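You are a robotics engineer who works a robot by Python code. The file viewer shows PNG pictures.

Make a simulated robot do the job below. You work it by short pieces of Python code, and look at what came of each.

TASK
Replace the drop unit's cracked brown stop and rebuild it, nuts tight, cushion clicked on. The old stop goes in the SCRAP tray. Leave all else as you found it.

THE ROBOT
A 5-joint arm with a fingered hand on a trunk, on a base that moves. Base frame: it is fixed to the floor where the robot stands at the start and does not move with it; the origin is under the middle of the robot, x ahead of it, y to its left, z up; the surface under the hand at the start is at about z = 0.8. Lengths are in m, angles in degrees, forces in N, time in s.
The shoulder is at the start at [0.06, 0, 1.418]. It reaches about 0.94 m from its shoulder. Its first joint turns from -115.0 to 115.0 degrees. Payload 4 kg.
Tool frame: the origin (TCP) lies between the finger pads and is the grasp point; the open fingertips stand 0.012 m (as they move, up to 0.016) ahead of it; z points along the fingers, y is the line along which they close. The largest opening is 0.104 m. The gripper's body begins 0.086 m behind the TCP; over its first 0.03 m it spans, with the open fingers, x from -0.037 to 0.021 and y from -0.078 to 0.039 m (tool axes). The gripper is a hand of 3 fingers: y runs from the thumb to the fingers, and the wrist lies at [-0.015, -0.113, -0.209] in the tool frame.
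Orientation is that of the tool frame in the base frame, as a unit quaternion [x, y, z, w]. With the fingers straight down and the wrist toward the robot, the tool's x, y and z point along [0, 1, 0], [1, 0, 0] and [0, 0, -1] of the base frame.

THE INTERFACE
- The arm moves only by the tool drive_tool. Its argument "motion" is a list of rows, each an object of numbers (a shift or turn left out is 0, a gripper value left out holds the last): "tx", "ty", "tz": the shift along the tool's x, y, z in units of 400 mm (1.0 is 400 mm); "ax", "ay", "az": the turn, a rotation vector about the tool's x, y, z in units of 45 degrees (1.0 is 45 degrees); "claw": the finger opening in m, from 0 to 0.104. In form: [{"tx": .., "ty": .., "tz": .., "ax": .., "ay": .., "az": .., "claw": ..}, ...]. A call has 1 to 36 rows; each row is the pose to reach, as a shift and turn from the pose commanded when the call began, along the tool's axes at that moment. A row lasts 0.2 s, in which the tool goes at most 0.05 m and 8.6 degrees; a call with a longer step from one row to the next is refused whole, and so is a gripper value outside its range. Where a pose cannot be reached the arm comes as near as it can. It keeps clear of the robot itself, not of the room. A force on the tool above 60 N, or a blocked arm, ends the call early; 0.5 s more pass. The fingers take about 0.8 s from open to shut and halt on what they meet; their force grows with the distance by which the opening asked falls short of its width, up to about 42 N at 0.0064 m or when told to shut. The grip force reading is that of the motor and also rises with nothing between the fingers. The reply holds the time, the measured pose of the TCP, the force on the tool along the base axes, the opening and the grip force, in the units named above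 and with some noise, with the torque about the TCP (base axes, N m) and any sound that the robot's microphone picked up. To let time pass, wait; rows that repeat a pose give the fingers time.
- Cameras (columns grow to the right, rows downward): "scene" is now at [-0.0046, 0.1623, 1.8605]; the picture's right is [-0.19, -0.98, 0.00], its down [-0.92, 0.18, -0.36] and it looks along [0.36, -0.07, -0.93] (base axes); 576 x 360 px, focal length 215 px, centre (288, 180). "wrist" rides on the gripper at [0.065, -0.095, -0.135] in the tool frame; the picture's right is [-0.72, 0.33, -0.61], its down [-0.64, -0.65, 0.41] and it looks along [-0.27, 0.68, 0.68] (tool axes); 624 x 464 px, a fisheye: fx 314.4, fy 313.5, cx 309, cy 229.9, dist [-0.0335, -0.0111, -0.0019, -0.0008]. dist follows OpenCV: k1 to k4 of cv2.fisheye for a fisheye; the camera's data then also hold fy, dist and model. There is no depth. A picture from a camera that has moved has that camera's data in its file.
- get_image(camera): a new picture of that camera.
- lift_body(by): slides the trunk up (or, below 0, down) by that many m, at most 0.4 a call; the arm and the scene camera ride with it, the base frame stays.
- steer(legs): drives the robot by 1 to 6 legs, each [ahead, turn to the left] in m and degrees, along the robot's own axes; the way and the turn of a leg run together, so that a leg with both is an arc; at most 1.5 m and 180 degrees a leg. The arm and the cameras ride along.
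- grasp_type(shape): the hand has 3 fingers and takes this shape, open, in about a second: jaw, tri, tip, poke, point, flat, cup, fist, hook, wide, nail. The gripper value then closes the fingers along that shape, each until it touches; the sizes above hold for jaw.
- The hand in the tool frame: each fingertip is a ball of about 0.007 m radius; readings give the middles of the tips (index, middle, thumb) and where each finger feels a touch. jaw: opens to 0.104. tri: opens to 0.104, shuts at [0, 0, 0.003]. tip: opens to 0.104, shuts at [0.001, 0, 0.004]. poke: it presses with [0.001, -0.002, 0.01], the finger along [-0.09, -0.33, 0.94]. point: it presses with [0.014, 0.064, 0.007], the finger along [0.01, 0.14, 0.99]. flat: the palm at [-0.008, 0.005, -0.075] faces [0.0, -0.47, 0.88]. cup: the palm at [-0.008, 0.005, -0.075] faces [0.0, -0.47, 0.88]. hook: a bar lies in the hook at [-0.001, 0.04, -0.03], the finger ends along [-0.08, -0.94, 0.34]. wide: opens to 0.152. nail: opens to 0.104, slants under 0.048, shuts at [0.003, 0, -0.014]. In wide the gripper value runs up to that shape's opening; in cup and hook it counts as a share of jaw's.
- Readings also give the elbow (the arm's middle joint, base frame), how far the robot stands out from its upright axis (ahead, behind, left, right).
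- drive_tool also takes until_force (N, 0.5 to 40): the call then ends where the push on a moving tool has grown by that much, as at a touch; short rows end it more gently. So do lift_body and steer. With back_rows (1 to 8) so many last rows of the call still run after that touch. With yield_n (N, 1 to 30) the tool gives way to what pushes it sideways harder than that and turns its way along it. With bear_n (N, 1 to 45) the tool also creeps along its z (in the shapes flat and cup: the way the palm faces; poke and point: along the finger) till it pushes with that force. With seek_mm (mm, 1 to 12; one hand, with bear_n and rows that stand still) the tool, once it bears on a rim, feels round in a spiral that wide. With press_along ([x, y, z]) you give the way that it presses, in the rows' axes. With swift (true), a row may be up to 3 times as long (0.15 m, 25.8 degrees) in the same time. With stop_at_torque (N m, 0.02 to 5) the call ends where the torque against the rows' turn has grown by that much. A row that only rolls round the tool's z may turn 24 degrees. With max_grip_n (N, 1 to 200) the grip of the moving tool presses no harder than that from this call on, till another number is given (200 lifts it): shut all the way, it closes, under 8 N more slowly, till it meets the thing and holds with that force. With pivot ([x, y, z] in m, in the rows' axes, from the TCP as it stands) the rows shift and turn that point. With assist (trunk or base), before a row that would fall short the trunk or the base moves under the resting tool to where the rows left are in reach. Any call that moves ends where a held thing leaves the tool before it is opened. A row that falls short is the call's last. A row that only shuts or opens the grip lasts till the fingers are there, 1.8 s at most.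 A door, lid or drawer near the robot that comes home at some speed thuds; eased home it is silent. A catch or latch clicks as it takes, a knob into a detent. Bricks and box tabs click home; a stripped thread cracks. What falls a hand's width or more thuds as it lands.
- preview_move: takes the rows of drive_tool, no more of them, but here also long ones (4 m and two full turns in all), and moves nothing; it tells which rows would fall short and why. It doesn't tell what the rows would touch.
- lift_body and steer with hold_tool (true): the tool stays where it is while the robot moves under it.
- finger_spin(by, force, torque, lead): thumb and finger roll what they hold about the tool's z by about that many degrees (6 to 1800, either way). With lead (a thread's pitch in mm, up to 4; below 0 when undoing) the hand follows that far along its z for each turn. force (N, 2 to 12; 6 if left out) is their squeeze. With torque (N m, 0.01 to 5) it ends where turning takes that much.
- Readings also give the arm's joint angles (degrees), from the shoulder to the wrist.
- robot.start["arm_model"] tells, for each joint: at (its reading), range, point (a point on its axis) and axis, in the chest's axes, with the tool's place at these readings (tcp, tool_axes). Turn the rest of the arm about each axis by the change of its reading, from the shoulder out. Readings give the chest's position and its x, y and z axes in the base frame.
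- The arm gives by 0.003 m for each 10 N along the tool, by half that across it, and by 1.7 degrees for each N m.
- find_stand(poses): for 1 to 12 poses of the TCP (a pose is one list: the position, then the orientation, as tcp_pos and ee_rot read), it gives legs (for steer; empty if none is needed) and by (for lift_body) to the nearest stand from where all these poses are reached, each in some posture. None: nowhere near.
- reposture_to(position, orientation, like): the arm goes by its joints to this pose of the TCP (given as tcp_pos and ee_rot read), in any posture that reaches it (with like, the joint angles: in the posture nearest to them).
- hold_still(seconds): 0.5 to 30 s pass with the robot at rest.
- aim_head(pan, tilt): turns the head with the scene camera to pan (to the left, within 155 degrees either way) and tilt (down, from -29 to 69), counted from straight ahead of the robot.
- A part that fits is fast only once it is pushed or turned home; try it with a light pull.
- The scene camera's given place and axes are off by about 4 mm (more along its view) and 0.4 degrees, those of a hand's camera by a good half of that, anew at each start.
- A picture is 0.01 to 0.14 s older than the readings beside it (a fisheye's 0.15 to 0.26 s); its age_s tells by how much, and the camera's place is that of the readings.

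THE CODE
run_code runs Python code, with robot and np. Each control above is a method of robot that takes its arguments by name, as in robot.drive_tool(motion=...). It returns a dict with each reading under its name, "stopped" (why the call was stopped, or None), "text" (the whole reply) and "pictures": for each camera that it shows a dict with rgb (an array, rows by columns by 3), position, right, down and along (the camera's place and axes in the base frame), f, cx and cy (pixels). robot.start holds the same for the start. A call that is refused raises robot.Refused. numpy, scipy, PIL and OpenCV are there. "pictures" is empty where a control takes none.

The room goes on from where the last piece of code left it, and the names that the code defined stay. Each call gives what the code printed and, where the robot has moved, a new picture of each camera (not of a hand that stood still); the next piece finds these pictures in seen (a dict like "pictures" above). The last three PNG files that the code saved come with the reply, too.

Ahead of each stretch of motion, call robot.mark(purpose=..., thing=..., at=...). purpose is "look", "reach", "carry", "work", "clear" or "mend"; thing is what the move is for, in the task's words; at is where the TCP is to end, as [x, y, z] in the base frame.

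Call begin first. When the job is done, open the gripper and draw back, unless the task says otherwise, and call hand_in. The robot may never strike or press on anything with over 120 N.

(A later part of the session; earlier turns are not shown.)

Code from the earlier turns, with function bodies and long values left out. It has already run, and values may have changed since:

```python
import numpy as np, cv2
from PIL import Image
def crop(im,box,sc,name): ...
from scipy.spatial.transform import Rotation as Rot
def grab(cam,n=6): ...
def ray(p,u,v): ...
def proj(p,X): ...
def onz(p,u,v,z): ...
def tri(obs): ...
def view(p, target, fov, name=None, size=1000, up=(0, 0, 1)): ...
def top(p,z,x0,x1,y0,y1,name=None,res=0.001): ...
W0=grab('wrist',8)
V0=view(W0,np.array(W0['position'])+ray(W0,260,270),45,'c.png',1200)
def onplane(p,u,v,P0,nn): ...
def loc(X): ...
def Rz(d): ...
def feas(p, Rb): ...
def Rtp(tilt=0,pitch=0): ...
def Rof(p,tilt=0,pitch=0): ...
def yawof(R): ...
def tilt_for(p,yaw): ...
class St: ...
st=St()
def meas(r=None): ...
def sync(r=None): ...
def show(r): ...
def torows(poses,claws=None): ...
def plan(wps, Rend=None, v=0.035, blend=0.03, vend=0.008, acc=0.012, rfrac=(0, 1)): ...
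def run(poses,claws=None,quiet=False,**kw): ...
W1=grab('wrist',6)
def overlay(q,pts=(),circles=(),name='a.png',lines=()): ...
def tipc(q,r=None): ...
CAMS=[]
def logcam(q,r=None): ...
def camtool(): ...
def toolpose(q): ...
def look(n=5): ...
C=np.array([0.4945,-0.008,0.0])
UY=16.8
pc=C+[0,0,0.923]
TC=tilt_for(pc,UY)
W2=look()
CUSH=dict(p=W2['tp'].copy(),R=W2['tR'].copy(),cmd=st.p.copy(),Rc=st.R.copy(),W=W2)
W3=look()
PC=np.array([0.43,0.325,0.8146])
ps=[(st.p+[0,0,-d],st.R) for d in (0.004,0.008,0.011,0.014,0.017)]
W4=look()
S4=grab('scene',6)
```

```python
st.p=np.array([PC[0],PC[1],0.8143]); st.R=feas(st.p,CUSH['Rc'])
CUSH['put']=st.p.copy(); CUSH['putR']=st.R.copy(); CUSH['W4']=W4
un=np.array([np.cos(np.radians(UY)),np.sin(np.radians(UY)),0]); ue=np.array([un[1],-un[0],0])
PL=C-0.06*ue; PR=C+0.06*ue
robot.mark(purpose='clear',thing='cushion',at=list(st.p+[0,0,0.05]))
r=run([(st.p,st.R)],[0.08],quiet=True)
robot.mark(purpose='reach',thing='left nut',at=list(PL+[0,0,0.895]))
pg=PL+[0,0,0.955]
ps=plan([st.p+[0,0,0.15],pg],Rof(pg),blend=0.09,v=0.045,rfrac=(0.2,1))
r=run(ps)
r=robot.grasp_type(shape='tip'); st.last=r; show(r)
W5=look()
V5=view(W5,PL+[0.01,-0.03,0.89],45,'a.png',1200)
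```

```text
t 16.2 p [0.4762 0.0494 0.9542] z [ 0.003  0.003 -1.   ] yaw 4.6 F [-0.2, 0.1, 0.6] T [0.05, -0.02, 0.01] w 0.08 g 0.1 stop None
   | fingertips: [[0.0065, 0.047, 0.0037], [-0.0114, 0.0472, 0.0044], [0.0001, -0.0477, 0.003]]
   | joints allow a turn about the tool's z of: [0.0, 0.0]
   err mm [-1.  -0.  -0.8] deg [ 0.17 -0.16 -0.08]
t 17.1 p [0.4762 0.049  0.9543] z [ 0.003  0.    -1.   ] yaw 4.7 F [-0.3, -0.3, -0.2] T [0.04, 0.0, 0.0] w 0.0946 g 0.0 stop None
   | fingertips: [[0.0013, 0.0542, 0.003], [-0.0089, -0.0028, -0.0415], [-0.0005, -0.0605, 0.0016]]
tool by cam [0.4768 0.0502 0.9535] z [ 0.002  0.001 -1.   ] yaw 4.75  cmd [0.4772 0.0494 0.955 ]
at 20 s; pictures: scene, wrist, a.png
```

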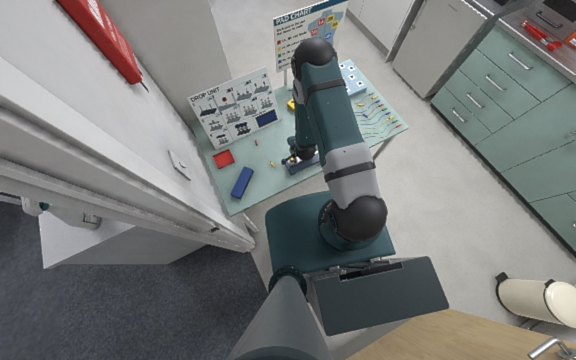

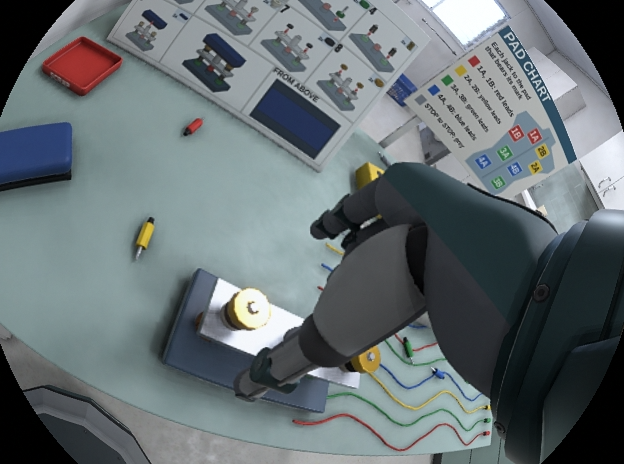

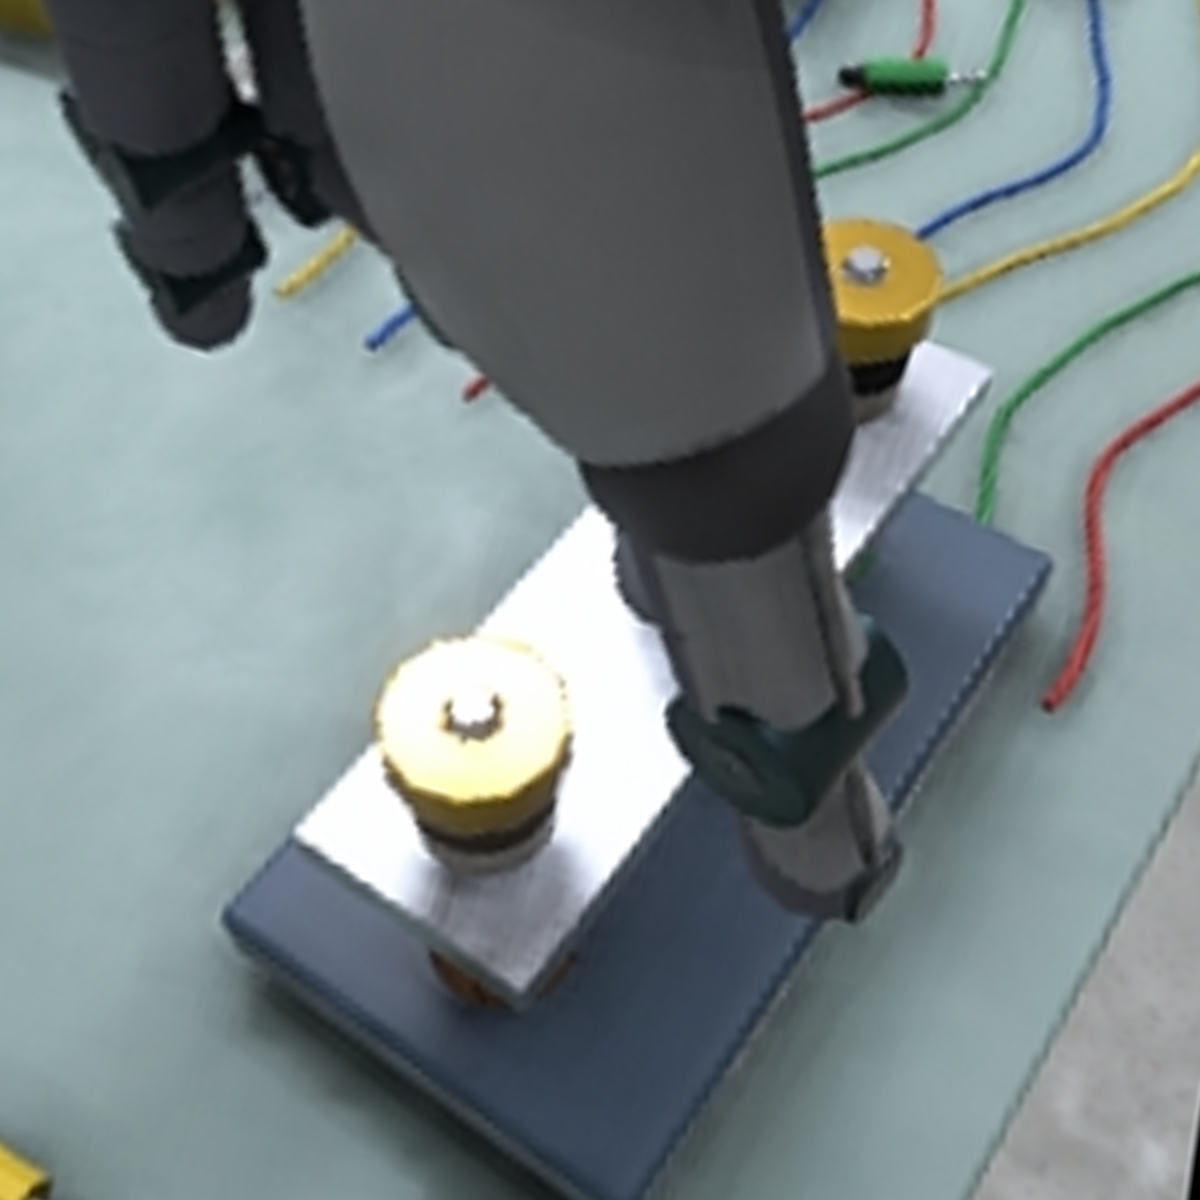

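```python
from scipy.optimize import least_squares
VIEWS=[W0,W1,W2,W3,W4,W5]
sift=cv2.SIFT_create(contrastThreshold=0.02)
hm=np.zeros((464,624),np.uint8)
cv2.fillPoly(hm,[np.array([(225,410),(235,360),(300,310),(310,260),(290,240),(300,205),(385,152),(440,158),(560,205),(624,200),(624,464),(485,464),(485,400),(425,330),(360,375),(300,395)])],255)
TG=[((0.72,0.25,0.9),55),((0.5,0.03,0.83),50),((0.55,-0.3,0.8),55),((0.95,-0.2,1.1),45),((0.56,0.25,0.8),50),((0.75,-0.1,0.82),45)]
def feats(q,tg,fov):
    V=view(q,tg,fov,size=700); g=cv2.cvtColor(V['rgb'],cv2.COLOR_RGB2GRAY)
    kp,de=sift.detectAndCompute(g,None); out=[];ds=[]
    for k,d in zip(kp,de if de is not None else []):
        u=proj(q,q['position']+ray(V,*k.pt))
        if not(6<u[0]<618 and 6<u[1]<458) or hm[int(u[1]),int(u[0])] or np.hypot(u[0]-309,u[1]-230)>305: continue
        out.append(u); ds.append(d)
    return np.array(out),np.array(ds,np.float32)
def camdirs(q,U):
    Rc=np.array([q['right'],q['down'],q['along']]); return np.array([Rc@ray(q,*u) for u in U])
def epi(qa,qb,da,db,x):
    dR=Rot.from_rotvec(x[3:6]).as_matrix()
    Ra=np.array([qa['right'],qa['down'],qa['along']]).T; Rb=np.array([qb['right'],qb['down'],qb['along']]).T
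    oa=qa['position']+Ra@x[:3]; ob=qb['position']+Rb@x[:3]; a=da@(Ra@dR).T; b=db@(Rb@dR).T
    t=ob-oa; t/=np.linalg.norm(t); na=np.cross(t,a); nb=np.cross(t,b)
    return 314*np.sum(na*b,1)/np.sqrt(np.sum(na**2,1)+np.sum(nb**2,1))
FE={}; MT={}
def addmatches():
    bf=cv2.BFMatcher()
    for i,q in enumerate(VIEWS):
        if i not in FE: FE[i]=[feats(q,*t) for t in TG]
    for i in range(len(VIEWS)):
        for j in range(i+1,len(VIEWS)):
            if (i,j) in MT: continue
            MT[i,j]=None
            if np.linalg.norm(VIEWS[i]['position']-VIEWS[j]['position'])<0.04: continue
            A=[];B=[]
            for (ua,da),(ub,db) in zip(FE[i],FE[j]):
                if len(ua)<2 or len(ub)<2: continue
                for m,n_ in bf.knnMatch(da,db,k=2):
                    if m.distance<0.7*n_.distance: A.append(ua[m.queryIdx]);B.append(ub[m.trainIdx])
            if len(A)<5: continue
            a=camdirs(VIEWS[i],A);b=camdirs(VIEWS[j],B); ok=abs(epi(VIEWS[i],VIEWS[j],a,b,np.zeros(6)))<5
            MT[i,j]=(a[ok],b[ok])
def calib():
    def res(x): return np.concatenate([epi(VIEWS[i],VIEWS[j],*m,x) for (i,j),m in MT.items() if m is not None]+[x[:3]/0.002*0.3,x[3:]/0.004*0.3])
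    s=least_squares(res,np.zeros(6),loss='cauchy',f_scale=0.3,x_scale=0.001)
    cov=np.linalg.inv(s.jac.T@s.jac)*0.3**2
    print('n',len(s.fun),'med0',np.median(abs(res(np.zeros(6)))),'med',np.median(abs(s.fun)),'t mm',np.round(s.x[:3]*1000,2),'r deg',np.round(np.degrees(s.x[3:]),3),'sd',np.round(np.sqrt(np.diag(cov))*1000,2))
    return s.x
addmatches(); print({k:len(v[0]) for k,v in MT.items() if v is not None})
XC=calib()
```

```text
{(0, 1): 287, (0, 2): 255, (0, 3): 308, (0, 4): 29, (0, 5): 367, (1, 2): 627, (1, 4): 11, (1, 5): 578, (2, 4): 16, (2, 5): 521, (3, 4): 17, (3, 5): 581, (4, 5): 16}
n 3619 med0 0.7839530435430061 med 0.33948410178477717 t mm [ 9.95 -5.49 -3.48] r deg [ 0.048 -0.506  0.128] sd [0.28 0.37 0.23 0.64 0.52 0.34]
at 20 s; pictures: none, as the robot has not moved
```

```python
for k,m in MT.items():
    if m is None: continue
    e0=epi(VIEWS[k[0]],VIEWS[k[1]],*m,np.zeros(6)); e1=epi(VIEWS[k[0]],VIEWS[k[1]],*m,XC)
    print(k,len(e0),np.round(np.percentile(e0,[16,50,84]),2),np.round(np.percentile(e1,[16,50,84]),2))
for c in CAMS: print(np.round(c[0],4),np.round(c[1].as_rotvec(degrees=True),2))
for q in VIEWS[2:]: print(q['r']['robot x, y, heading'],q['r']['chest position'],q['r']['joint angles'])
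```

```text
(0, 1) 287 [-1.27 -0.88  0.63] [-0.78 -0.39  1.19]
(0, 2) 255 [-0.62 -0.22  0.36] [-0.12  0.12  0.31]
(0, 3) 308 [-0.63 -0.35 -0.07] [-0.29  0.08  0.35]
(0, 4) 29 [-1.37 -0.33  3.31] [-0.47 -0.11  3.14]
(0, 5) 367 [0.22 0.72 0.91] [-0.12  0.07  0.36]
(1, 2) 627 [-0.16  0.7   1.7 ] [0.05 0.87 1.75]
(1, 4) 11 [-2.3  -1.79 -1.31] [-1.62 -1.09 -0.71]
(1, 5) 578 [-1.86 -1.65 -1.28] [-1.89 -1.66 -1.32]
(2, 4) 16 [-1.48 -0.7  -0.46] [-0.65  0.06  0.34]
(2, 5) 521 [0.58 0.81 0.96] [-0.28 -0.01  0.25]
(3, 4) 17 [-2.01 -0.41 -0.12] [-1.24  0.27  0.59]
(3, 5) 581 [0.4  0.64 0.85] [-0.04  0.13  0.28]
(4, 5) 16 [-0.05  0.5   2.01] [-0.19  0.28  1.74]
[ 0.0645 -0.0967 -0.1338] [-38.91  48.05 134.37]
[ 0.0646 -0.096  -0.135 ] [-38.97  47.96 134.27]
[ 0.0643 -0.0968 -0.1356] [-38.89  47.86 134.42]
[ 0.0652 -0.0957 -0.1353] [-38.79  47.9  134.56]
[ 0.0649 -0.0955 -0.1366] [-39.    47.77 134.39]
[ 0.0659 -0.0953 -0.1344] [-38.83  47.9  134.37]
[0.0001, -0.0026, 0.2] [0.0001, -0.0003, 1.4177] [1.0, 72.1, 0.0, 116.9, 0.0, -48.2, -22.9]
[0.0001, -0.0026, 0.2] [0.0002, 0.0, 1.4178] [1.2, 65.9, 0.0, 121.8, 0.0, -47.0, -23.0]
[0.0001, -0.0026, 0.2] [0.0001, 0.0001, 1.4177] [-41.4, 90.8, 0.0, 89.7, 0.0, -39.8, -22.6]
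[0.0001, -0.0026, 0.2] [0.0002, -0.0001, 1.4178] [-4.7, 66.6, 0.0, 122.9, 0.0, -46.7, 0.0]
at 20 s; pictures: none, as the robot has not moved
```

```python
for i in range(4):
    r=robot.get_image(camera='wrist'); q=r['pictures']['wrist']; print(r['taken'],q['position'],q['along'],q['age_s'])
print(W5['position'],seen['wrist']['position'] if 'wrist' in seen else None)
def epi2(qa,qb,da,db,x,ea,eb):
    a=dict(qa);b=dict(qb); a['position']=qa['position']+ea; b['position']=qb['position']+eb
    return epi(a,b,da,db,x)
def calib2(sig=0.0003,skip=()):
    n=len(VIEWS)
    def res(x):
        E=x[6:].reshape(n,3)
        out=[]
        for (i,j),m in MT.items():
            if m is None or i in skip or j in skip: continue
            e=epi2(VIEWS[i],VIEWS[j],*m,x[:6],E[i],E[j])/0.3
            e=np.sign(e)*np.sqrt(np.log1p(e*e))
            out.append(e*min(1,np.sqrt(25/len(e))))
        return np.concatenate(out+[x[:3]/0.002,x[3:6]/0.004,x[6:]/sig])
    s=least_squares(res,np.zeros(6+3*n),x_scale=0.001); cov=np.linalg.inv(s.jac.T@s.jac)
    print('cost',round(s.cost,1),'t mm',np.round(s.x[:3]*1000,2),'r deg',np.round(np.degrees(s.x[3:6]),3),'sd',np.round(np.sqrt(np.diag(cov))[:6]*1000,2)); print(np.round(s.x[6:].reshape(n,3)*1000,2))
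    return s.x[:6]
calib2(0.0005); calib2(0.0001,skip=(1,));
```

```text
[0.3754 0.1069 1.0884] [ 0.7051 -0.2114 -0.6769] 0.174
 [0.3754 0.1069 1.0884] [ 0.7051 -0.2114 -0.6769] 0.18
 [0.3754 0.1069 1.0884] [ 0.7052 -0.2114 -0.6769] 0.186
 [0.3754 0.1069 1.0884] [ 0.7052 -0.2114 -0.6769] 0.186
[0.3754 0.1069 1.0884] [0.3754 0.1069 1.0884]
cost 187.0 t mm [ 5.54  0.5  -1.23] r deg [ 0.125 -0.121  0.294] sd [1.01 1.14 1.04 1.54 1.62 1.39]
[[-0.04 -0.19  0.03]
 [-0.08 -0.12  2.46]
 [ 0.31  0.73 -0.95]
 [-0.72  0.61 -1.3 ]
 [ 0.37 -0.12 -0.06]
 [ 0.16 -0.92 -0.19]]
cost 116.9 t mm [ 7.74 -2.48 -2.12] r deg [ 0.286 -0.305  0.08 ] sd [0.66 0.94 0.5  1.56 1.26 0.67]
[[-0.02  0.04 -0.  ]
 [-0.   -0.    0.  ]
 [ 0.03  0.04  0.01]
 [-0.04  0.02 -0.08]
 [ 0.02  0.01  0.01]
 [ 0.01 -0.1   0.06]]
at 24 s; pictures: none, as the robot has not moved
```

```python
calib2(0.0003,skip=(1,3));calib2(0.0003,skip=(1,3,4));
W5=look(8); VIEWS[5]=W5
Vt=view(W5,W5['tp']+[0,0,-0.02],45,size=1200)
def tipc(q):
    out=[]
    for t in q['r']['fingertips']:
        X=q['tp']+q['tR']@np.array(t); d=X-q['position']; out.append((X,0.007,d/np.linalg.norm(d)))
    return out
overlay(Vt,circles=tipc(W5),name='a.png')
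V5=view(W5,PL+[0,0,0.89],14,'b.png',900)
V5r=view(W5,PR+[0,0,0.89],14,'c.png',900)
```

```text
cost 77.4 t mm [ 6.27 -0.03 -1.27] r deg [ 0.263 -0.148  0.206] sd [0.94 1.17 0.86 1.85 1.73 1.29]
[[-0.13  0.13  0.04]
 [ 0.   -0.    0.  ]
 [ 0.03  0.36 -0.28]
 [-0.    0.   -0.  ]
 [ 0.16  0.    0.02]
 [-0.06 -0.5   0.21]]
cost 27.5 t mm [ 4.17 -1.15 -2.14] r deg [0.208 0.015 0.334] sd [1.22 1.28 1.38 2.03 2.1  2.64]
[[-0.06  0.21 -0.08]
 [ 0.    0.    0.  ]
 [ 0.14  0.34 -0.09]
 [-0.   -0.    0.  ]
 [ 0.    0.   -0.  ]
 [-0.08 -0.55  0.18]]
tool by cam [0.4767 0.0501 0.9536] z [ 0.002  0.001 -1.   ] yaw 4.74  cmd [0.4772 0.0494 0.955 ]
at 30 s; pictures: a.png, b.png, c.png
```

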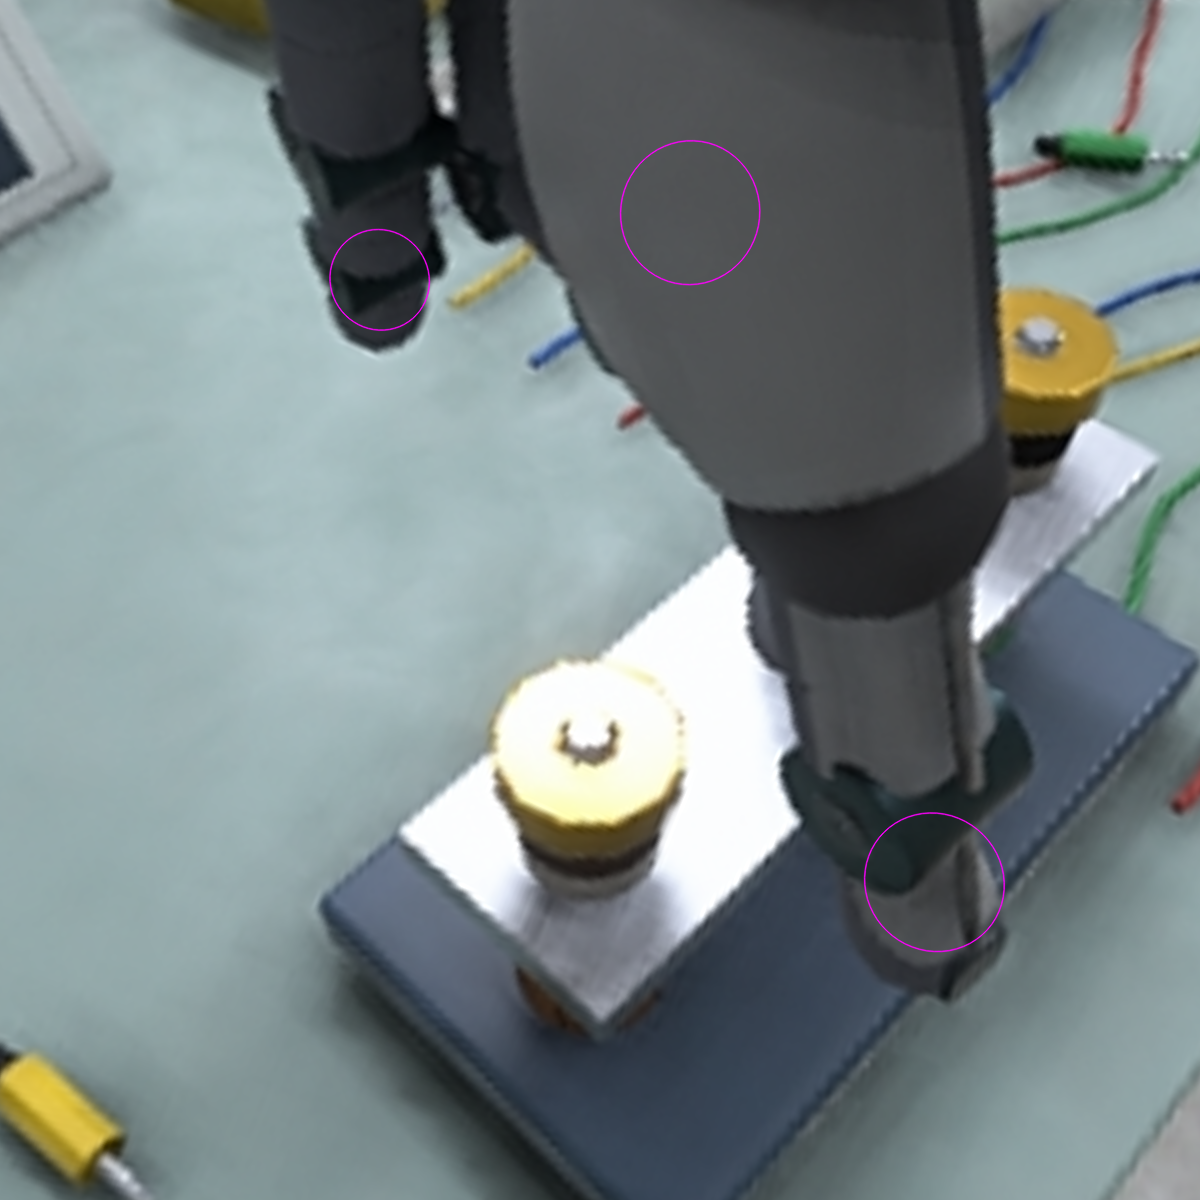

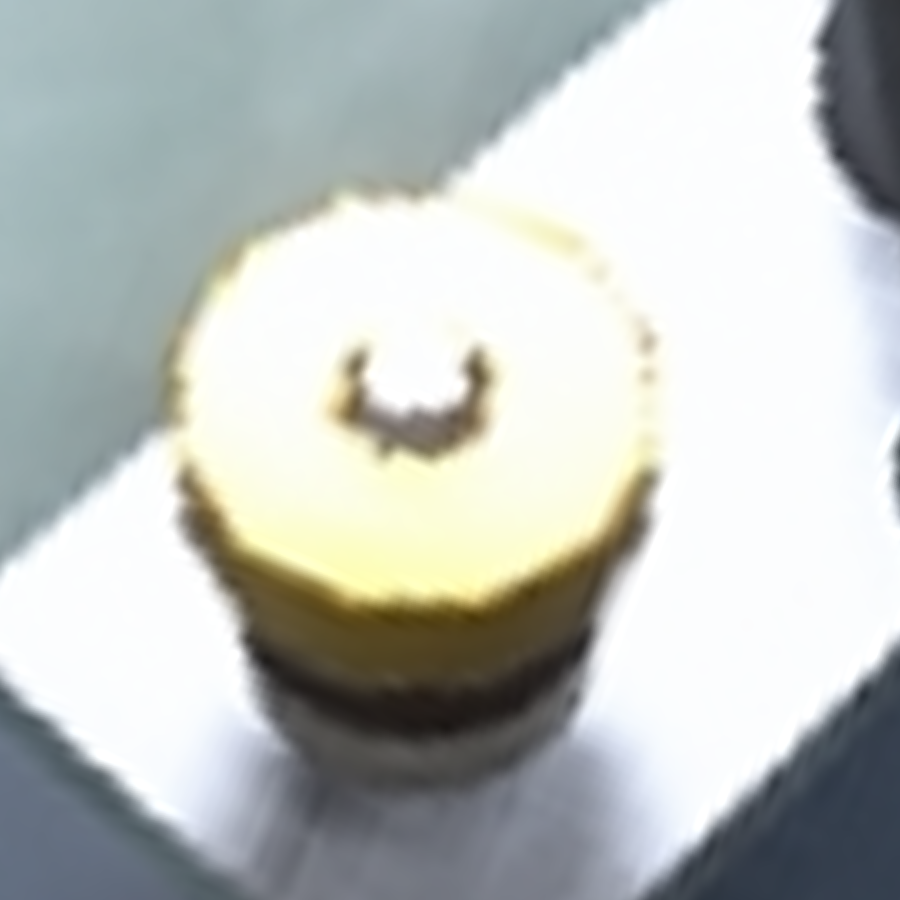

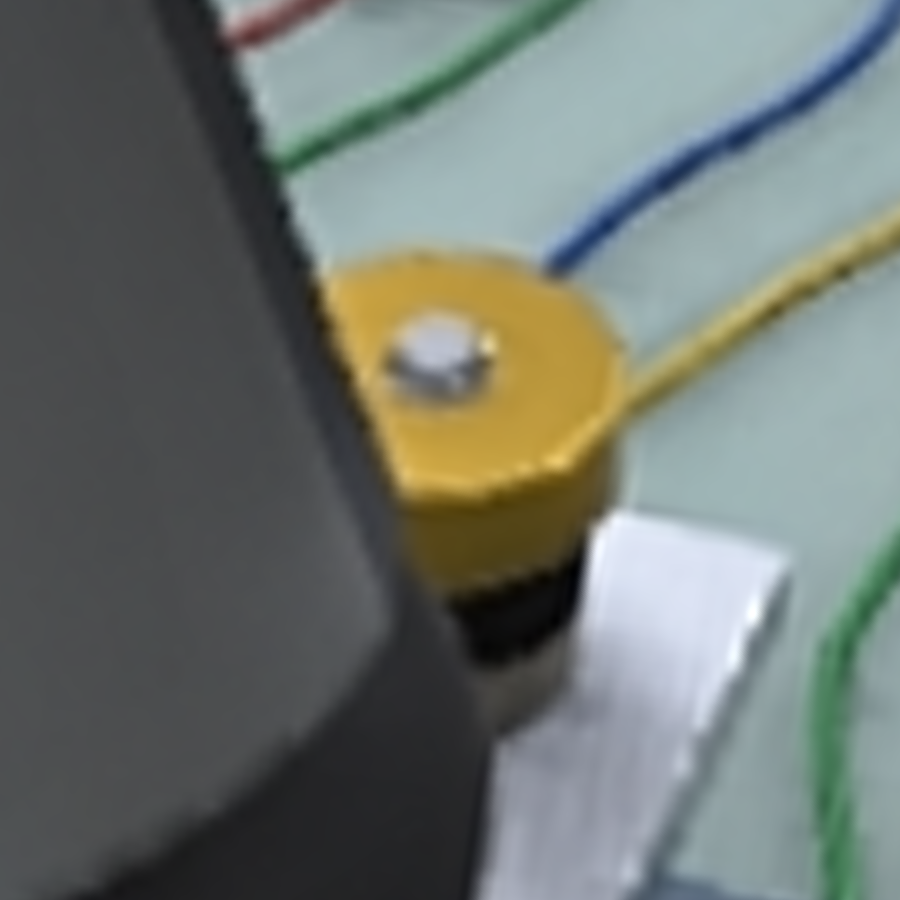

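```python
def corr(q,x):
    Rc=np.array([q['right'],q['down'],q['along']]).T; o=dict(q)
    o['position']=q['position']+Rc@x[:3]; R2=Rc@Rot.from_rotvec(x[3:6]).as_matrix()
    o['right'],o['down'],o['along']=R2.T; return o
def raw(V,W,u,v): return proj(W,V['position']+ray(V,u,v))
XA=np.r_[0.0042,-0.0011,-0.002,np.radians([0.2,0.0,0.3])]
for x in (np.zeros(6),XA):
    a=corr(W0,x); b=corr(W5,x); c=corr(W2,x)
    print('---')
    for k,p0_,p5 in [('plate FL',(435,712),(604,1022)),('plate BL',(352,615),(401,832))]:
        print(k,tri([(a,*raw(V0,W0,*p0_)),(b,*raw(Vt,W5,*p5))]))
    for z in (0.896,0.899,0.902):
        L=onz(b,*raw(V5,W5,415,398),z); R_=onz(b,*raw(V5r,W5,437,372),z)
        print(z,np.round(L,4),np.round(R_,4),np.round(np.linalg.norm(L-R_),4),np.round((L+R_)/2,4),'V0 px',np.round(proj(V0,W0['position']+ray(W0,*proj(a,L-[0,0,0.012]))),1), 'dia',round(480/V5['f']*np.linalg.norm(L-b['position']),4))
```

```text
---
plate FL (array([0.44639217, 0.06567859, 0.8716975 ]), [array([-0.7, -0.3]), array([0.9, 0.5])])
plate BL (array([0.4913048 , 0.07922687, 0.87181593]), [array([-0.7, -0.3]), array([0.9, 0.6])])
0.896 [0.4784 0.0512 0.896 ] [ 0.5143 -0.0669  0.896 ] 0.1235 [ 0.4964 -0.0078  0.896 ] V0 px [476.2 582.1] dia 0.0295
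0.899 [0.4768 0.0521 0.899 ] [ 0.5122 -0.0642  0.899 ] 0.1216 [ 0.4945 -0.0061  0.899 ] V0 px [472.8 573.7] dia 0.029
0.902 [0.4752 0.053  0.902 ] [ 0.51   -0.0615  0.902 ] 0.1196 [ 0.4926 -0.0043  0.902 ] V0 px [469.3 565.1] dia 0.0286
---
plate FL (array([0.44837635, 0.06456116, 0.87489196]), [array([-0.9, -0.4]), array([1.1, 0.7])])
plate BL (array([0.49344495, 0.07822583, 0.87544795]), [array([-0.8, -0.3]), array([1. , 0.6])])
0.896 [0.4822 0.0491 0.896 ] [ 0.5185 -0.0714  0.896 ] 0.1258 [ 0.5004 -0.0112  0.896 ] V0 px [478.9 592.1] dia 0.0302
0.899 [0.4806 0.0499 0.899 ] [ 0.5164 -0.0687  0.899 ] 0.1239 [ 0.4985 -0.0094  0.899 ] V0 px [475.6 584. ] dia 0.0297
0.902 [0.479  0.0508 0.902 ] [ 0.5142 -0.0661  0.902 ] 0.122 [ 0.4966 -0.0076  0.902 ] V0 px [472.2 575.6] dia 0.0293
at 30 s; pictures: none, as the robot has not moved
```

```python
PL=np.array([0.4775,0.0515,0]); PR=np.array([0.5122,-0.0635,0])
def tcp_for(P,z,off=(0.001,0)):
    p=np.array([P[0],P[1],z]); R=Rof(p); p=p-R[:,0]*off[0]-R[:,1]*off[1]; return p
pg=tcp_for(PL,0.900)
robot.mark(purpose='reach',thing='left nut',at=list(pg))
ps=plan([pg],Rof(pg),v=0.02)
r=run(ps+[ps[-1]],[0.048]*(len(ps)+1))
W6=look()
V6=view(W6,PL+[0,0,0.895],28,size=1100)
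overlay(V6,circles=tipc(W6)+[(PL+[0,0,0.901],0.0147)],name='a.png');
```

```text
t 31.7 p [0.4763 0.0502 0.8972] z [ 0.003  0.    -1.   ] yaw 4.7 F [0.1, 0.3, 0.5] T [-0.01, 0.03, 0.03] w 0.046 g 0.0 stop None
   | fingertips: [[-0.0006, 0.0277, 0.0044], [-0.0084, -0.0028, -0.0478], [-0.0003, -0.031, 0.0028]]
   | joints allow a turn about the tool's z of: [0.0, 0.0]
   err mm [-1.3 -0.3 -2.8] deg [ 0.01 -0.16 -0.14]
tool by cam [0.4779 0.0496 0.8978] z [ 0.004 -0.001 -1.   ] yaw 4.72  cmd [0.4776 0.0505 0.9   ]
at 32 s; pictures: scene, wrist, a.png
```

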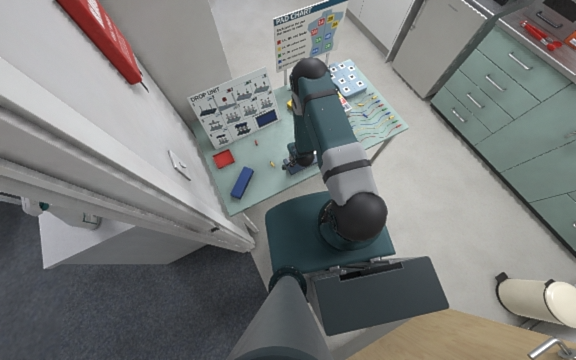

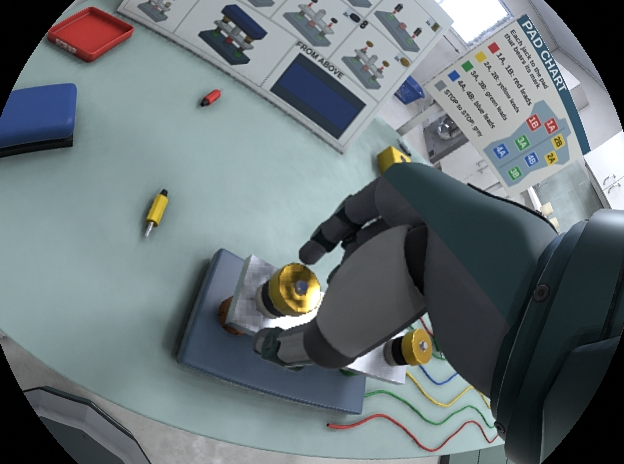

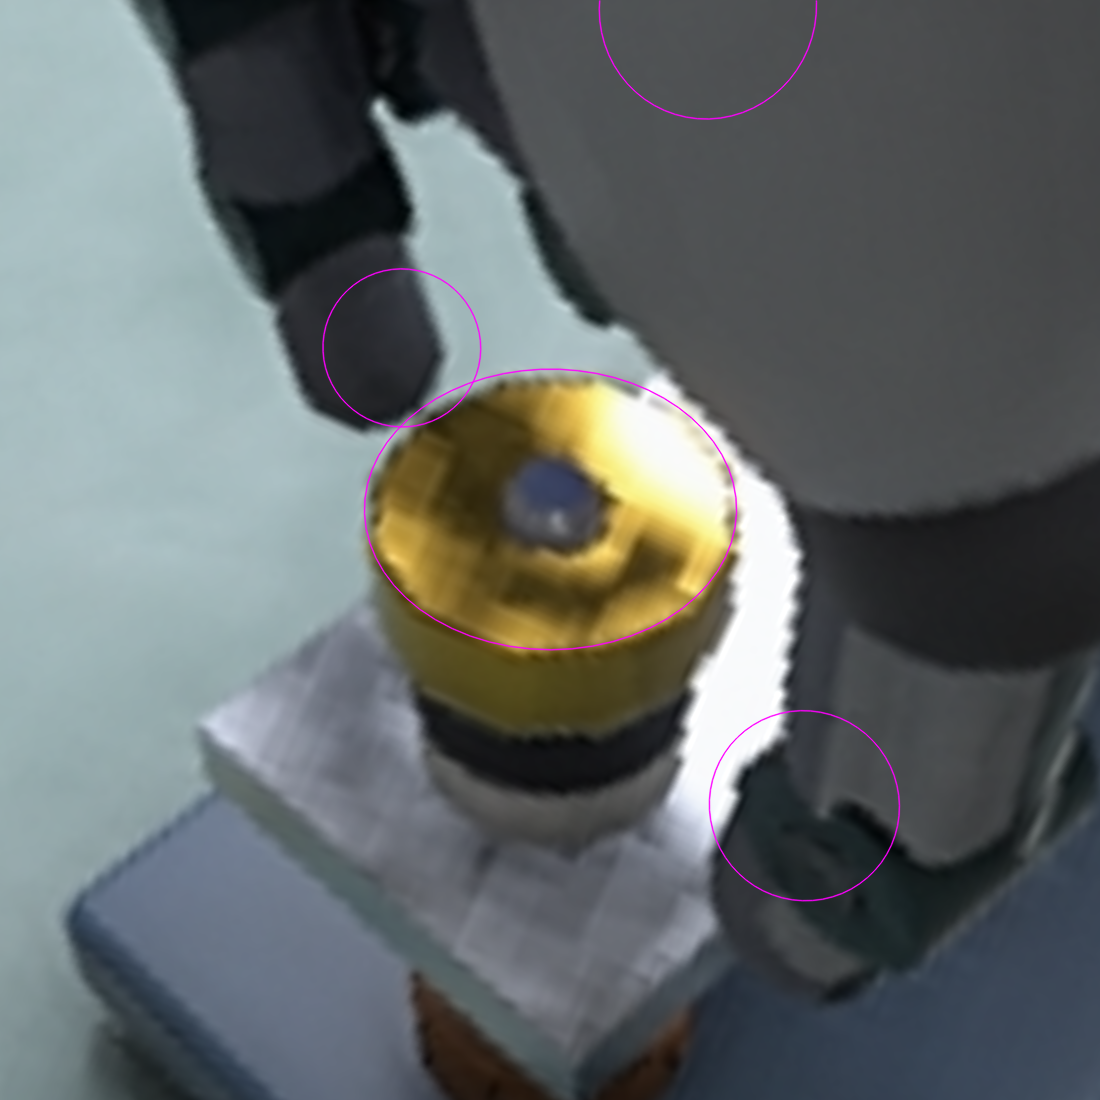

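```python
robot.mark(purpose='work',thing='left nut',at=list(st.p))
r=robot.finger_spin(by=-360,force=10,lead=-1.5); st.last=r; show(r); sync(r)
W7=look()
V7=view(W7,PL+[0,0,0.895],28,size=1100)
overlay(V7,circles=tipc(W7)+[(PL+[0,0,0.901],0.0147)],name='a.png');
```

```text
t 35.1 p [0.4766 0.0498 0.8967] z [ 0.004  0.002 -1.   ] yaw 4.6 F [1.0, 0.3, 1.1] T [-0.03, 0.0, 0.0] w 0.0263 g 9.5 stop the wrist has no room to roll
   | mean force: [1.33, -0.18, 0.19]
   | fingertips: [[0.0009, 0.0184, 0.0041], [-0.0092, -0.0021, -0.0587], [0.0014, -0.02, 0.0021]]
   | touch: [[0.0015, 0.0144, 0.0029], -, [-0.0007, -0.0149, 0.0023]]
   | fingers rolled: 0.0
   | strokes: 0
   | stopped: the wrist has no room to roll
tool by cam [0.478  0.0492 0.8972] z [ 0.004 -0.    -1.   ] yaw 4.66  cmd [0.4766 0.0498 0.8967]
at 35 s; pictures: scene, wrist, a.png
```

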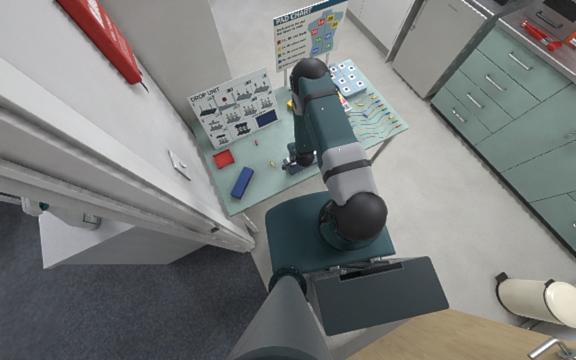

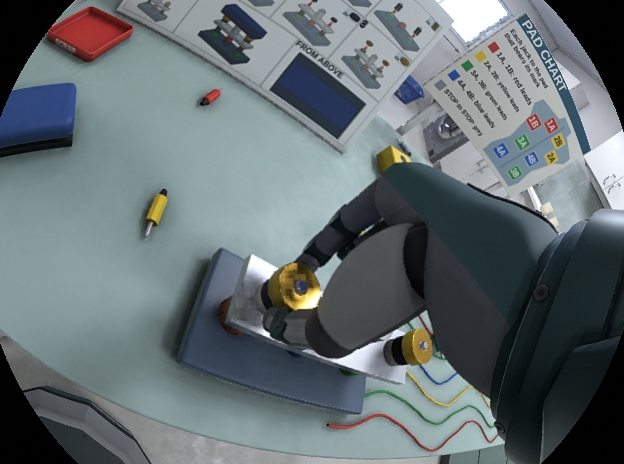

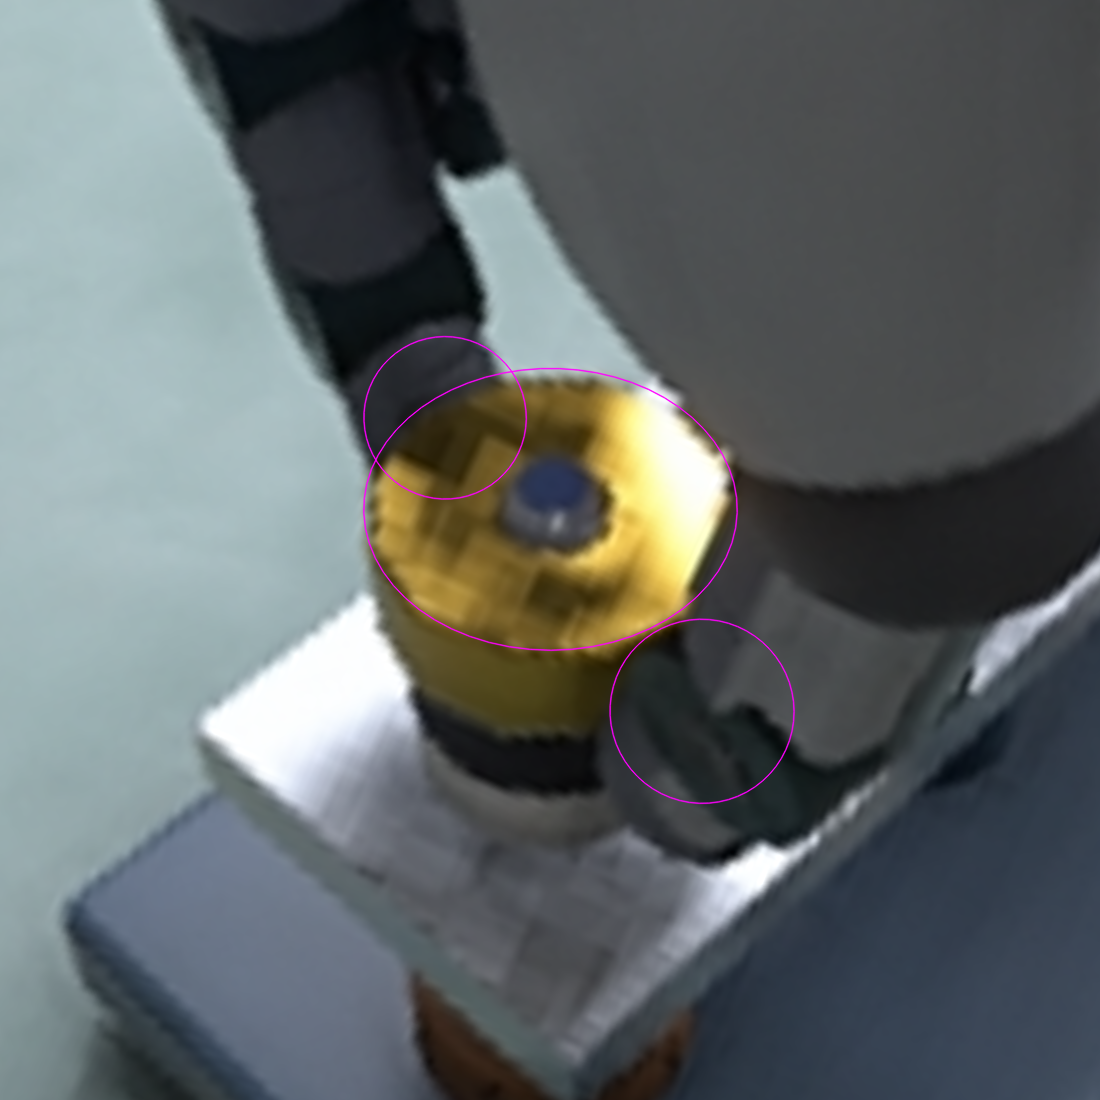

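```python
r=robot.finger_spin(by=-60,force=10); st.last=r; show(r); print(r['text'])
W8=look()
V8=view(W8,PL+[0,0,0.895],28,size=1100)
overlay(V8,circles=[(PL+[0,0,0.901],0.0147)],name='a.png');
```

```text
t 42.0 p [0.4762 0.0501 0.8972] z [ 0.003  0.    -1.   ] yaw 4.6 F [0.3, 0.0, -0.1] T [-0.01, 0.0, -0.04] w 0.034 g 0.0 stop None
   | fingertips: [[-0.0001, 0.0226, 0.004], [-0.0087, -0.0032, -0.0515], [0.001, -0.0234, 0.002]]
   | fingers rolled: -60.0
   | strokes: 3
t: 42.0
tcp_pos: [0.4762, 0.0501, 0.8972]
ee_rot: [0.678, 0.735, 0.001, 0.001]
wrist_force: [0.3, 0.0, -0.1]
torque: [-0.01, 0.0, -0.04]
gripper_width: 0.034
grasp_force: 0.0
shape: tip
fingertips: [[-0.0001, 0.0226, 0.004], [-0.0087, -0.0032, -0.0515], [0.001, -0.0234, 0.002]]
joint angles: [-4.7, 76.3, 0.0, 115.1, 0.0, -48.6, 0.0]
elbow: [0.3985, 0.0288, 1.462]
trunk travel left (down, up): [-0.931, 0.059]
robot x, y, heading: [0.0001, -0.0026, 0.2]
stands out: [0.523, 0.286, 0.326, 0.326]
chest position: [0.0002, -0.0001, 1.4178]
chest axes: [[1.0, -0.0001, 0.0], [0.0001, 1.0, -0.0001], [0.0, 0.0001, 1.0]]
head pan, tilt: [-11.0, 68.8]
fingers rolled: -60.0
strokes: 3
tool by cam [0.4775 0.0497 0.8977] z [ 0.004 -0.    -1.   ] yaw 4.7  cmd [0.4766 0.0498 0.8967]
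at 42 s; pictures: scene, wrist, a.png
```

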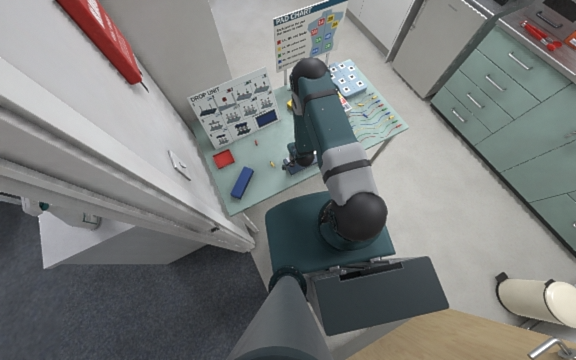

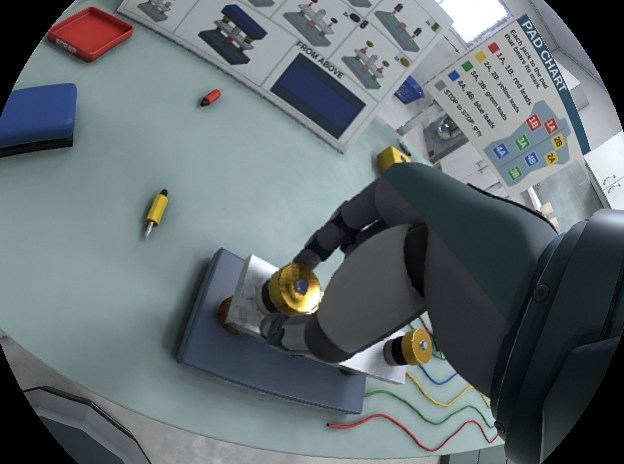

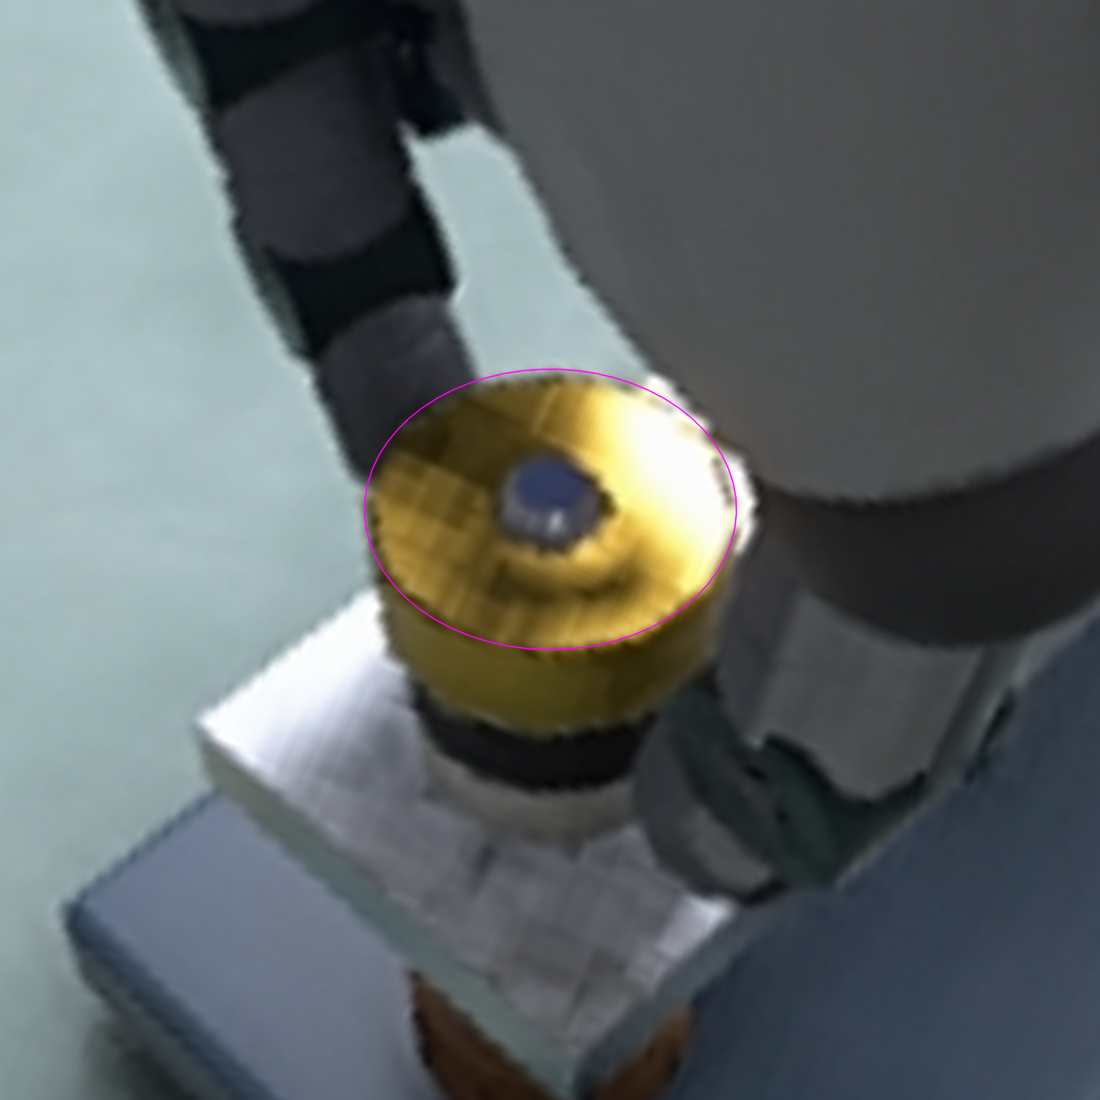

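```python
def face(q,P,z,h=0.02,res=0.0001): return top(q,z,P[0]-h,P[0]+h,P[1]-h,P[1]+h,None,res)[:400,:400]
ims=[face(q,PL,0.9003) for q in (W6,W7,W8)]
def hp(im):
    g=np.log(im[...,1].astype(np.float32)+10); d=cv2.GaussianBlur(g,(0,0),2)-cv2.GaussianBlur(g,(0,0),10); return d
o=np.hstack(ims); o2=np.hstack([np.clip(128+hp(i)*700,0,255).astype(np.uint8) for i in ims])
Image.fromarray(np.vstack([o,np.dstack([o2]*3)])).save('a.png')
```

```text
at 42 s; pictures: a.png
```

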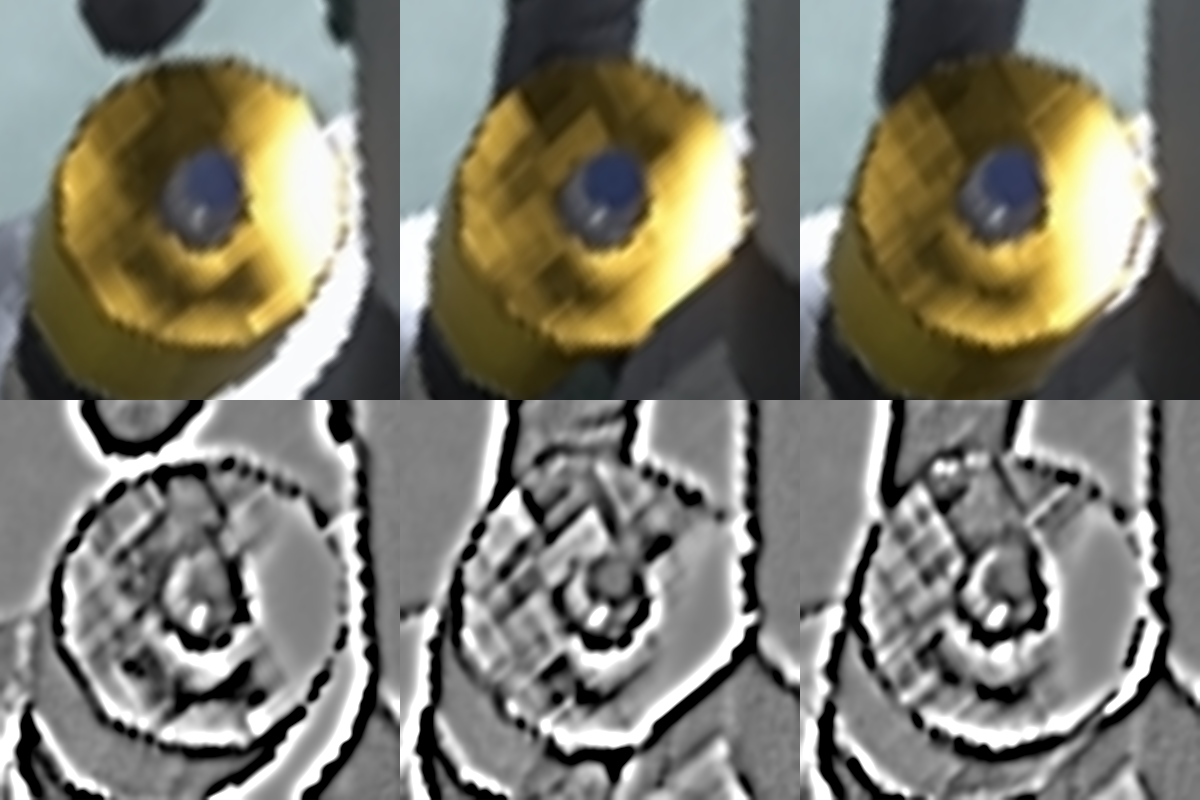

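```python
r=robot.finger_spin(by=-360,force=6,lead=-1.5); st.last=r; show(r)
if r.get('strokes',0)==0:
    r=robot.finger_spin(by=-360,force=6); st.last=r; show(r)
W9=look()
V9=view(W9,PL+[0,0,0.895],28,size=1100)
overlay(V9,circles=[(PL+[0,0,0.901],0.0147)],name='a.png');
```

```text
t 44.9 p [0.4764 0.0504 0.8969] z [ 0.003  0.    -1.   ] yaw 4.6 F [1.2, -0.2, -0.8] T [-0.03, -0.01, 0.0] w 0.0245 g 5.9 stop the wrist has no room to roll
   | mean force: [0.87, 0.23, 0.04]
   | fingertips: [[-0.0002, 0.0198, 0.0035], [-0.0081, -0.0029, -0.0582], [-0.0001, -0.0198, 0.0037]]
   | touch: [[-0.001, 0.0145, 0.0026], -, [0.0004, -0.0157, 0.0037]]
   | fingers rolled: 0.0
   | strokes: 0
   | stopped: the wrist has no room to roll
t 67.4 p [0.4763 0.0501 0.8973] z [ 0.003  0.    -1.   ] yaw 4.6 F [-0.1, 0.1, -0.1] T [0.01, -0.01, 0.0] w 0.0348 g 0.1 stop None
   | fingertips: [[0.0012, 0.024, 0.004], [-0.0083, -0.0026, -0.0509], [-0.0016, -0.0251, 0.0022]]
   | fingers rolled: -358.0
   | strokes: 11
tool by cam [0.4775 0.0497 0.8977] z [ 0.004 -0.    -1.   ] yaw 4.69  cmd [0.4766 0.0498 0.8967]
at 67 s; pictures: scene, wrist, a.png
```

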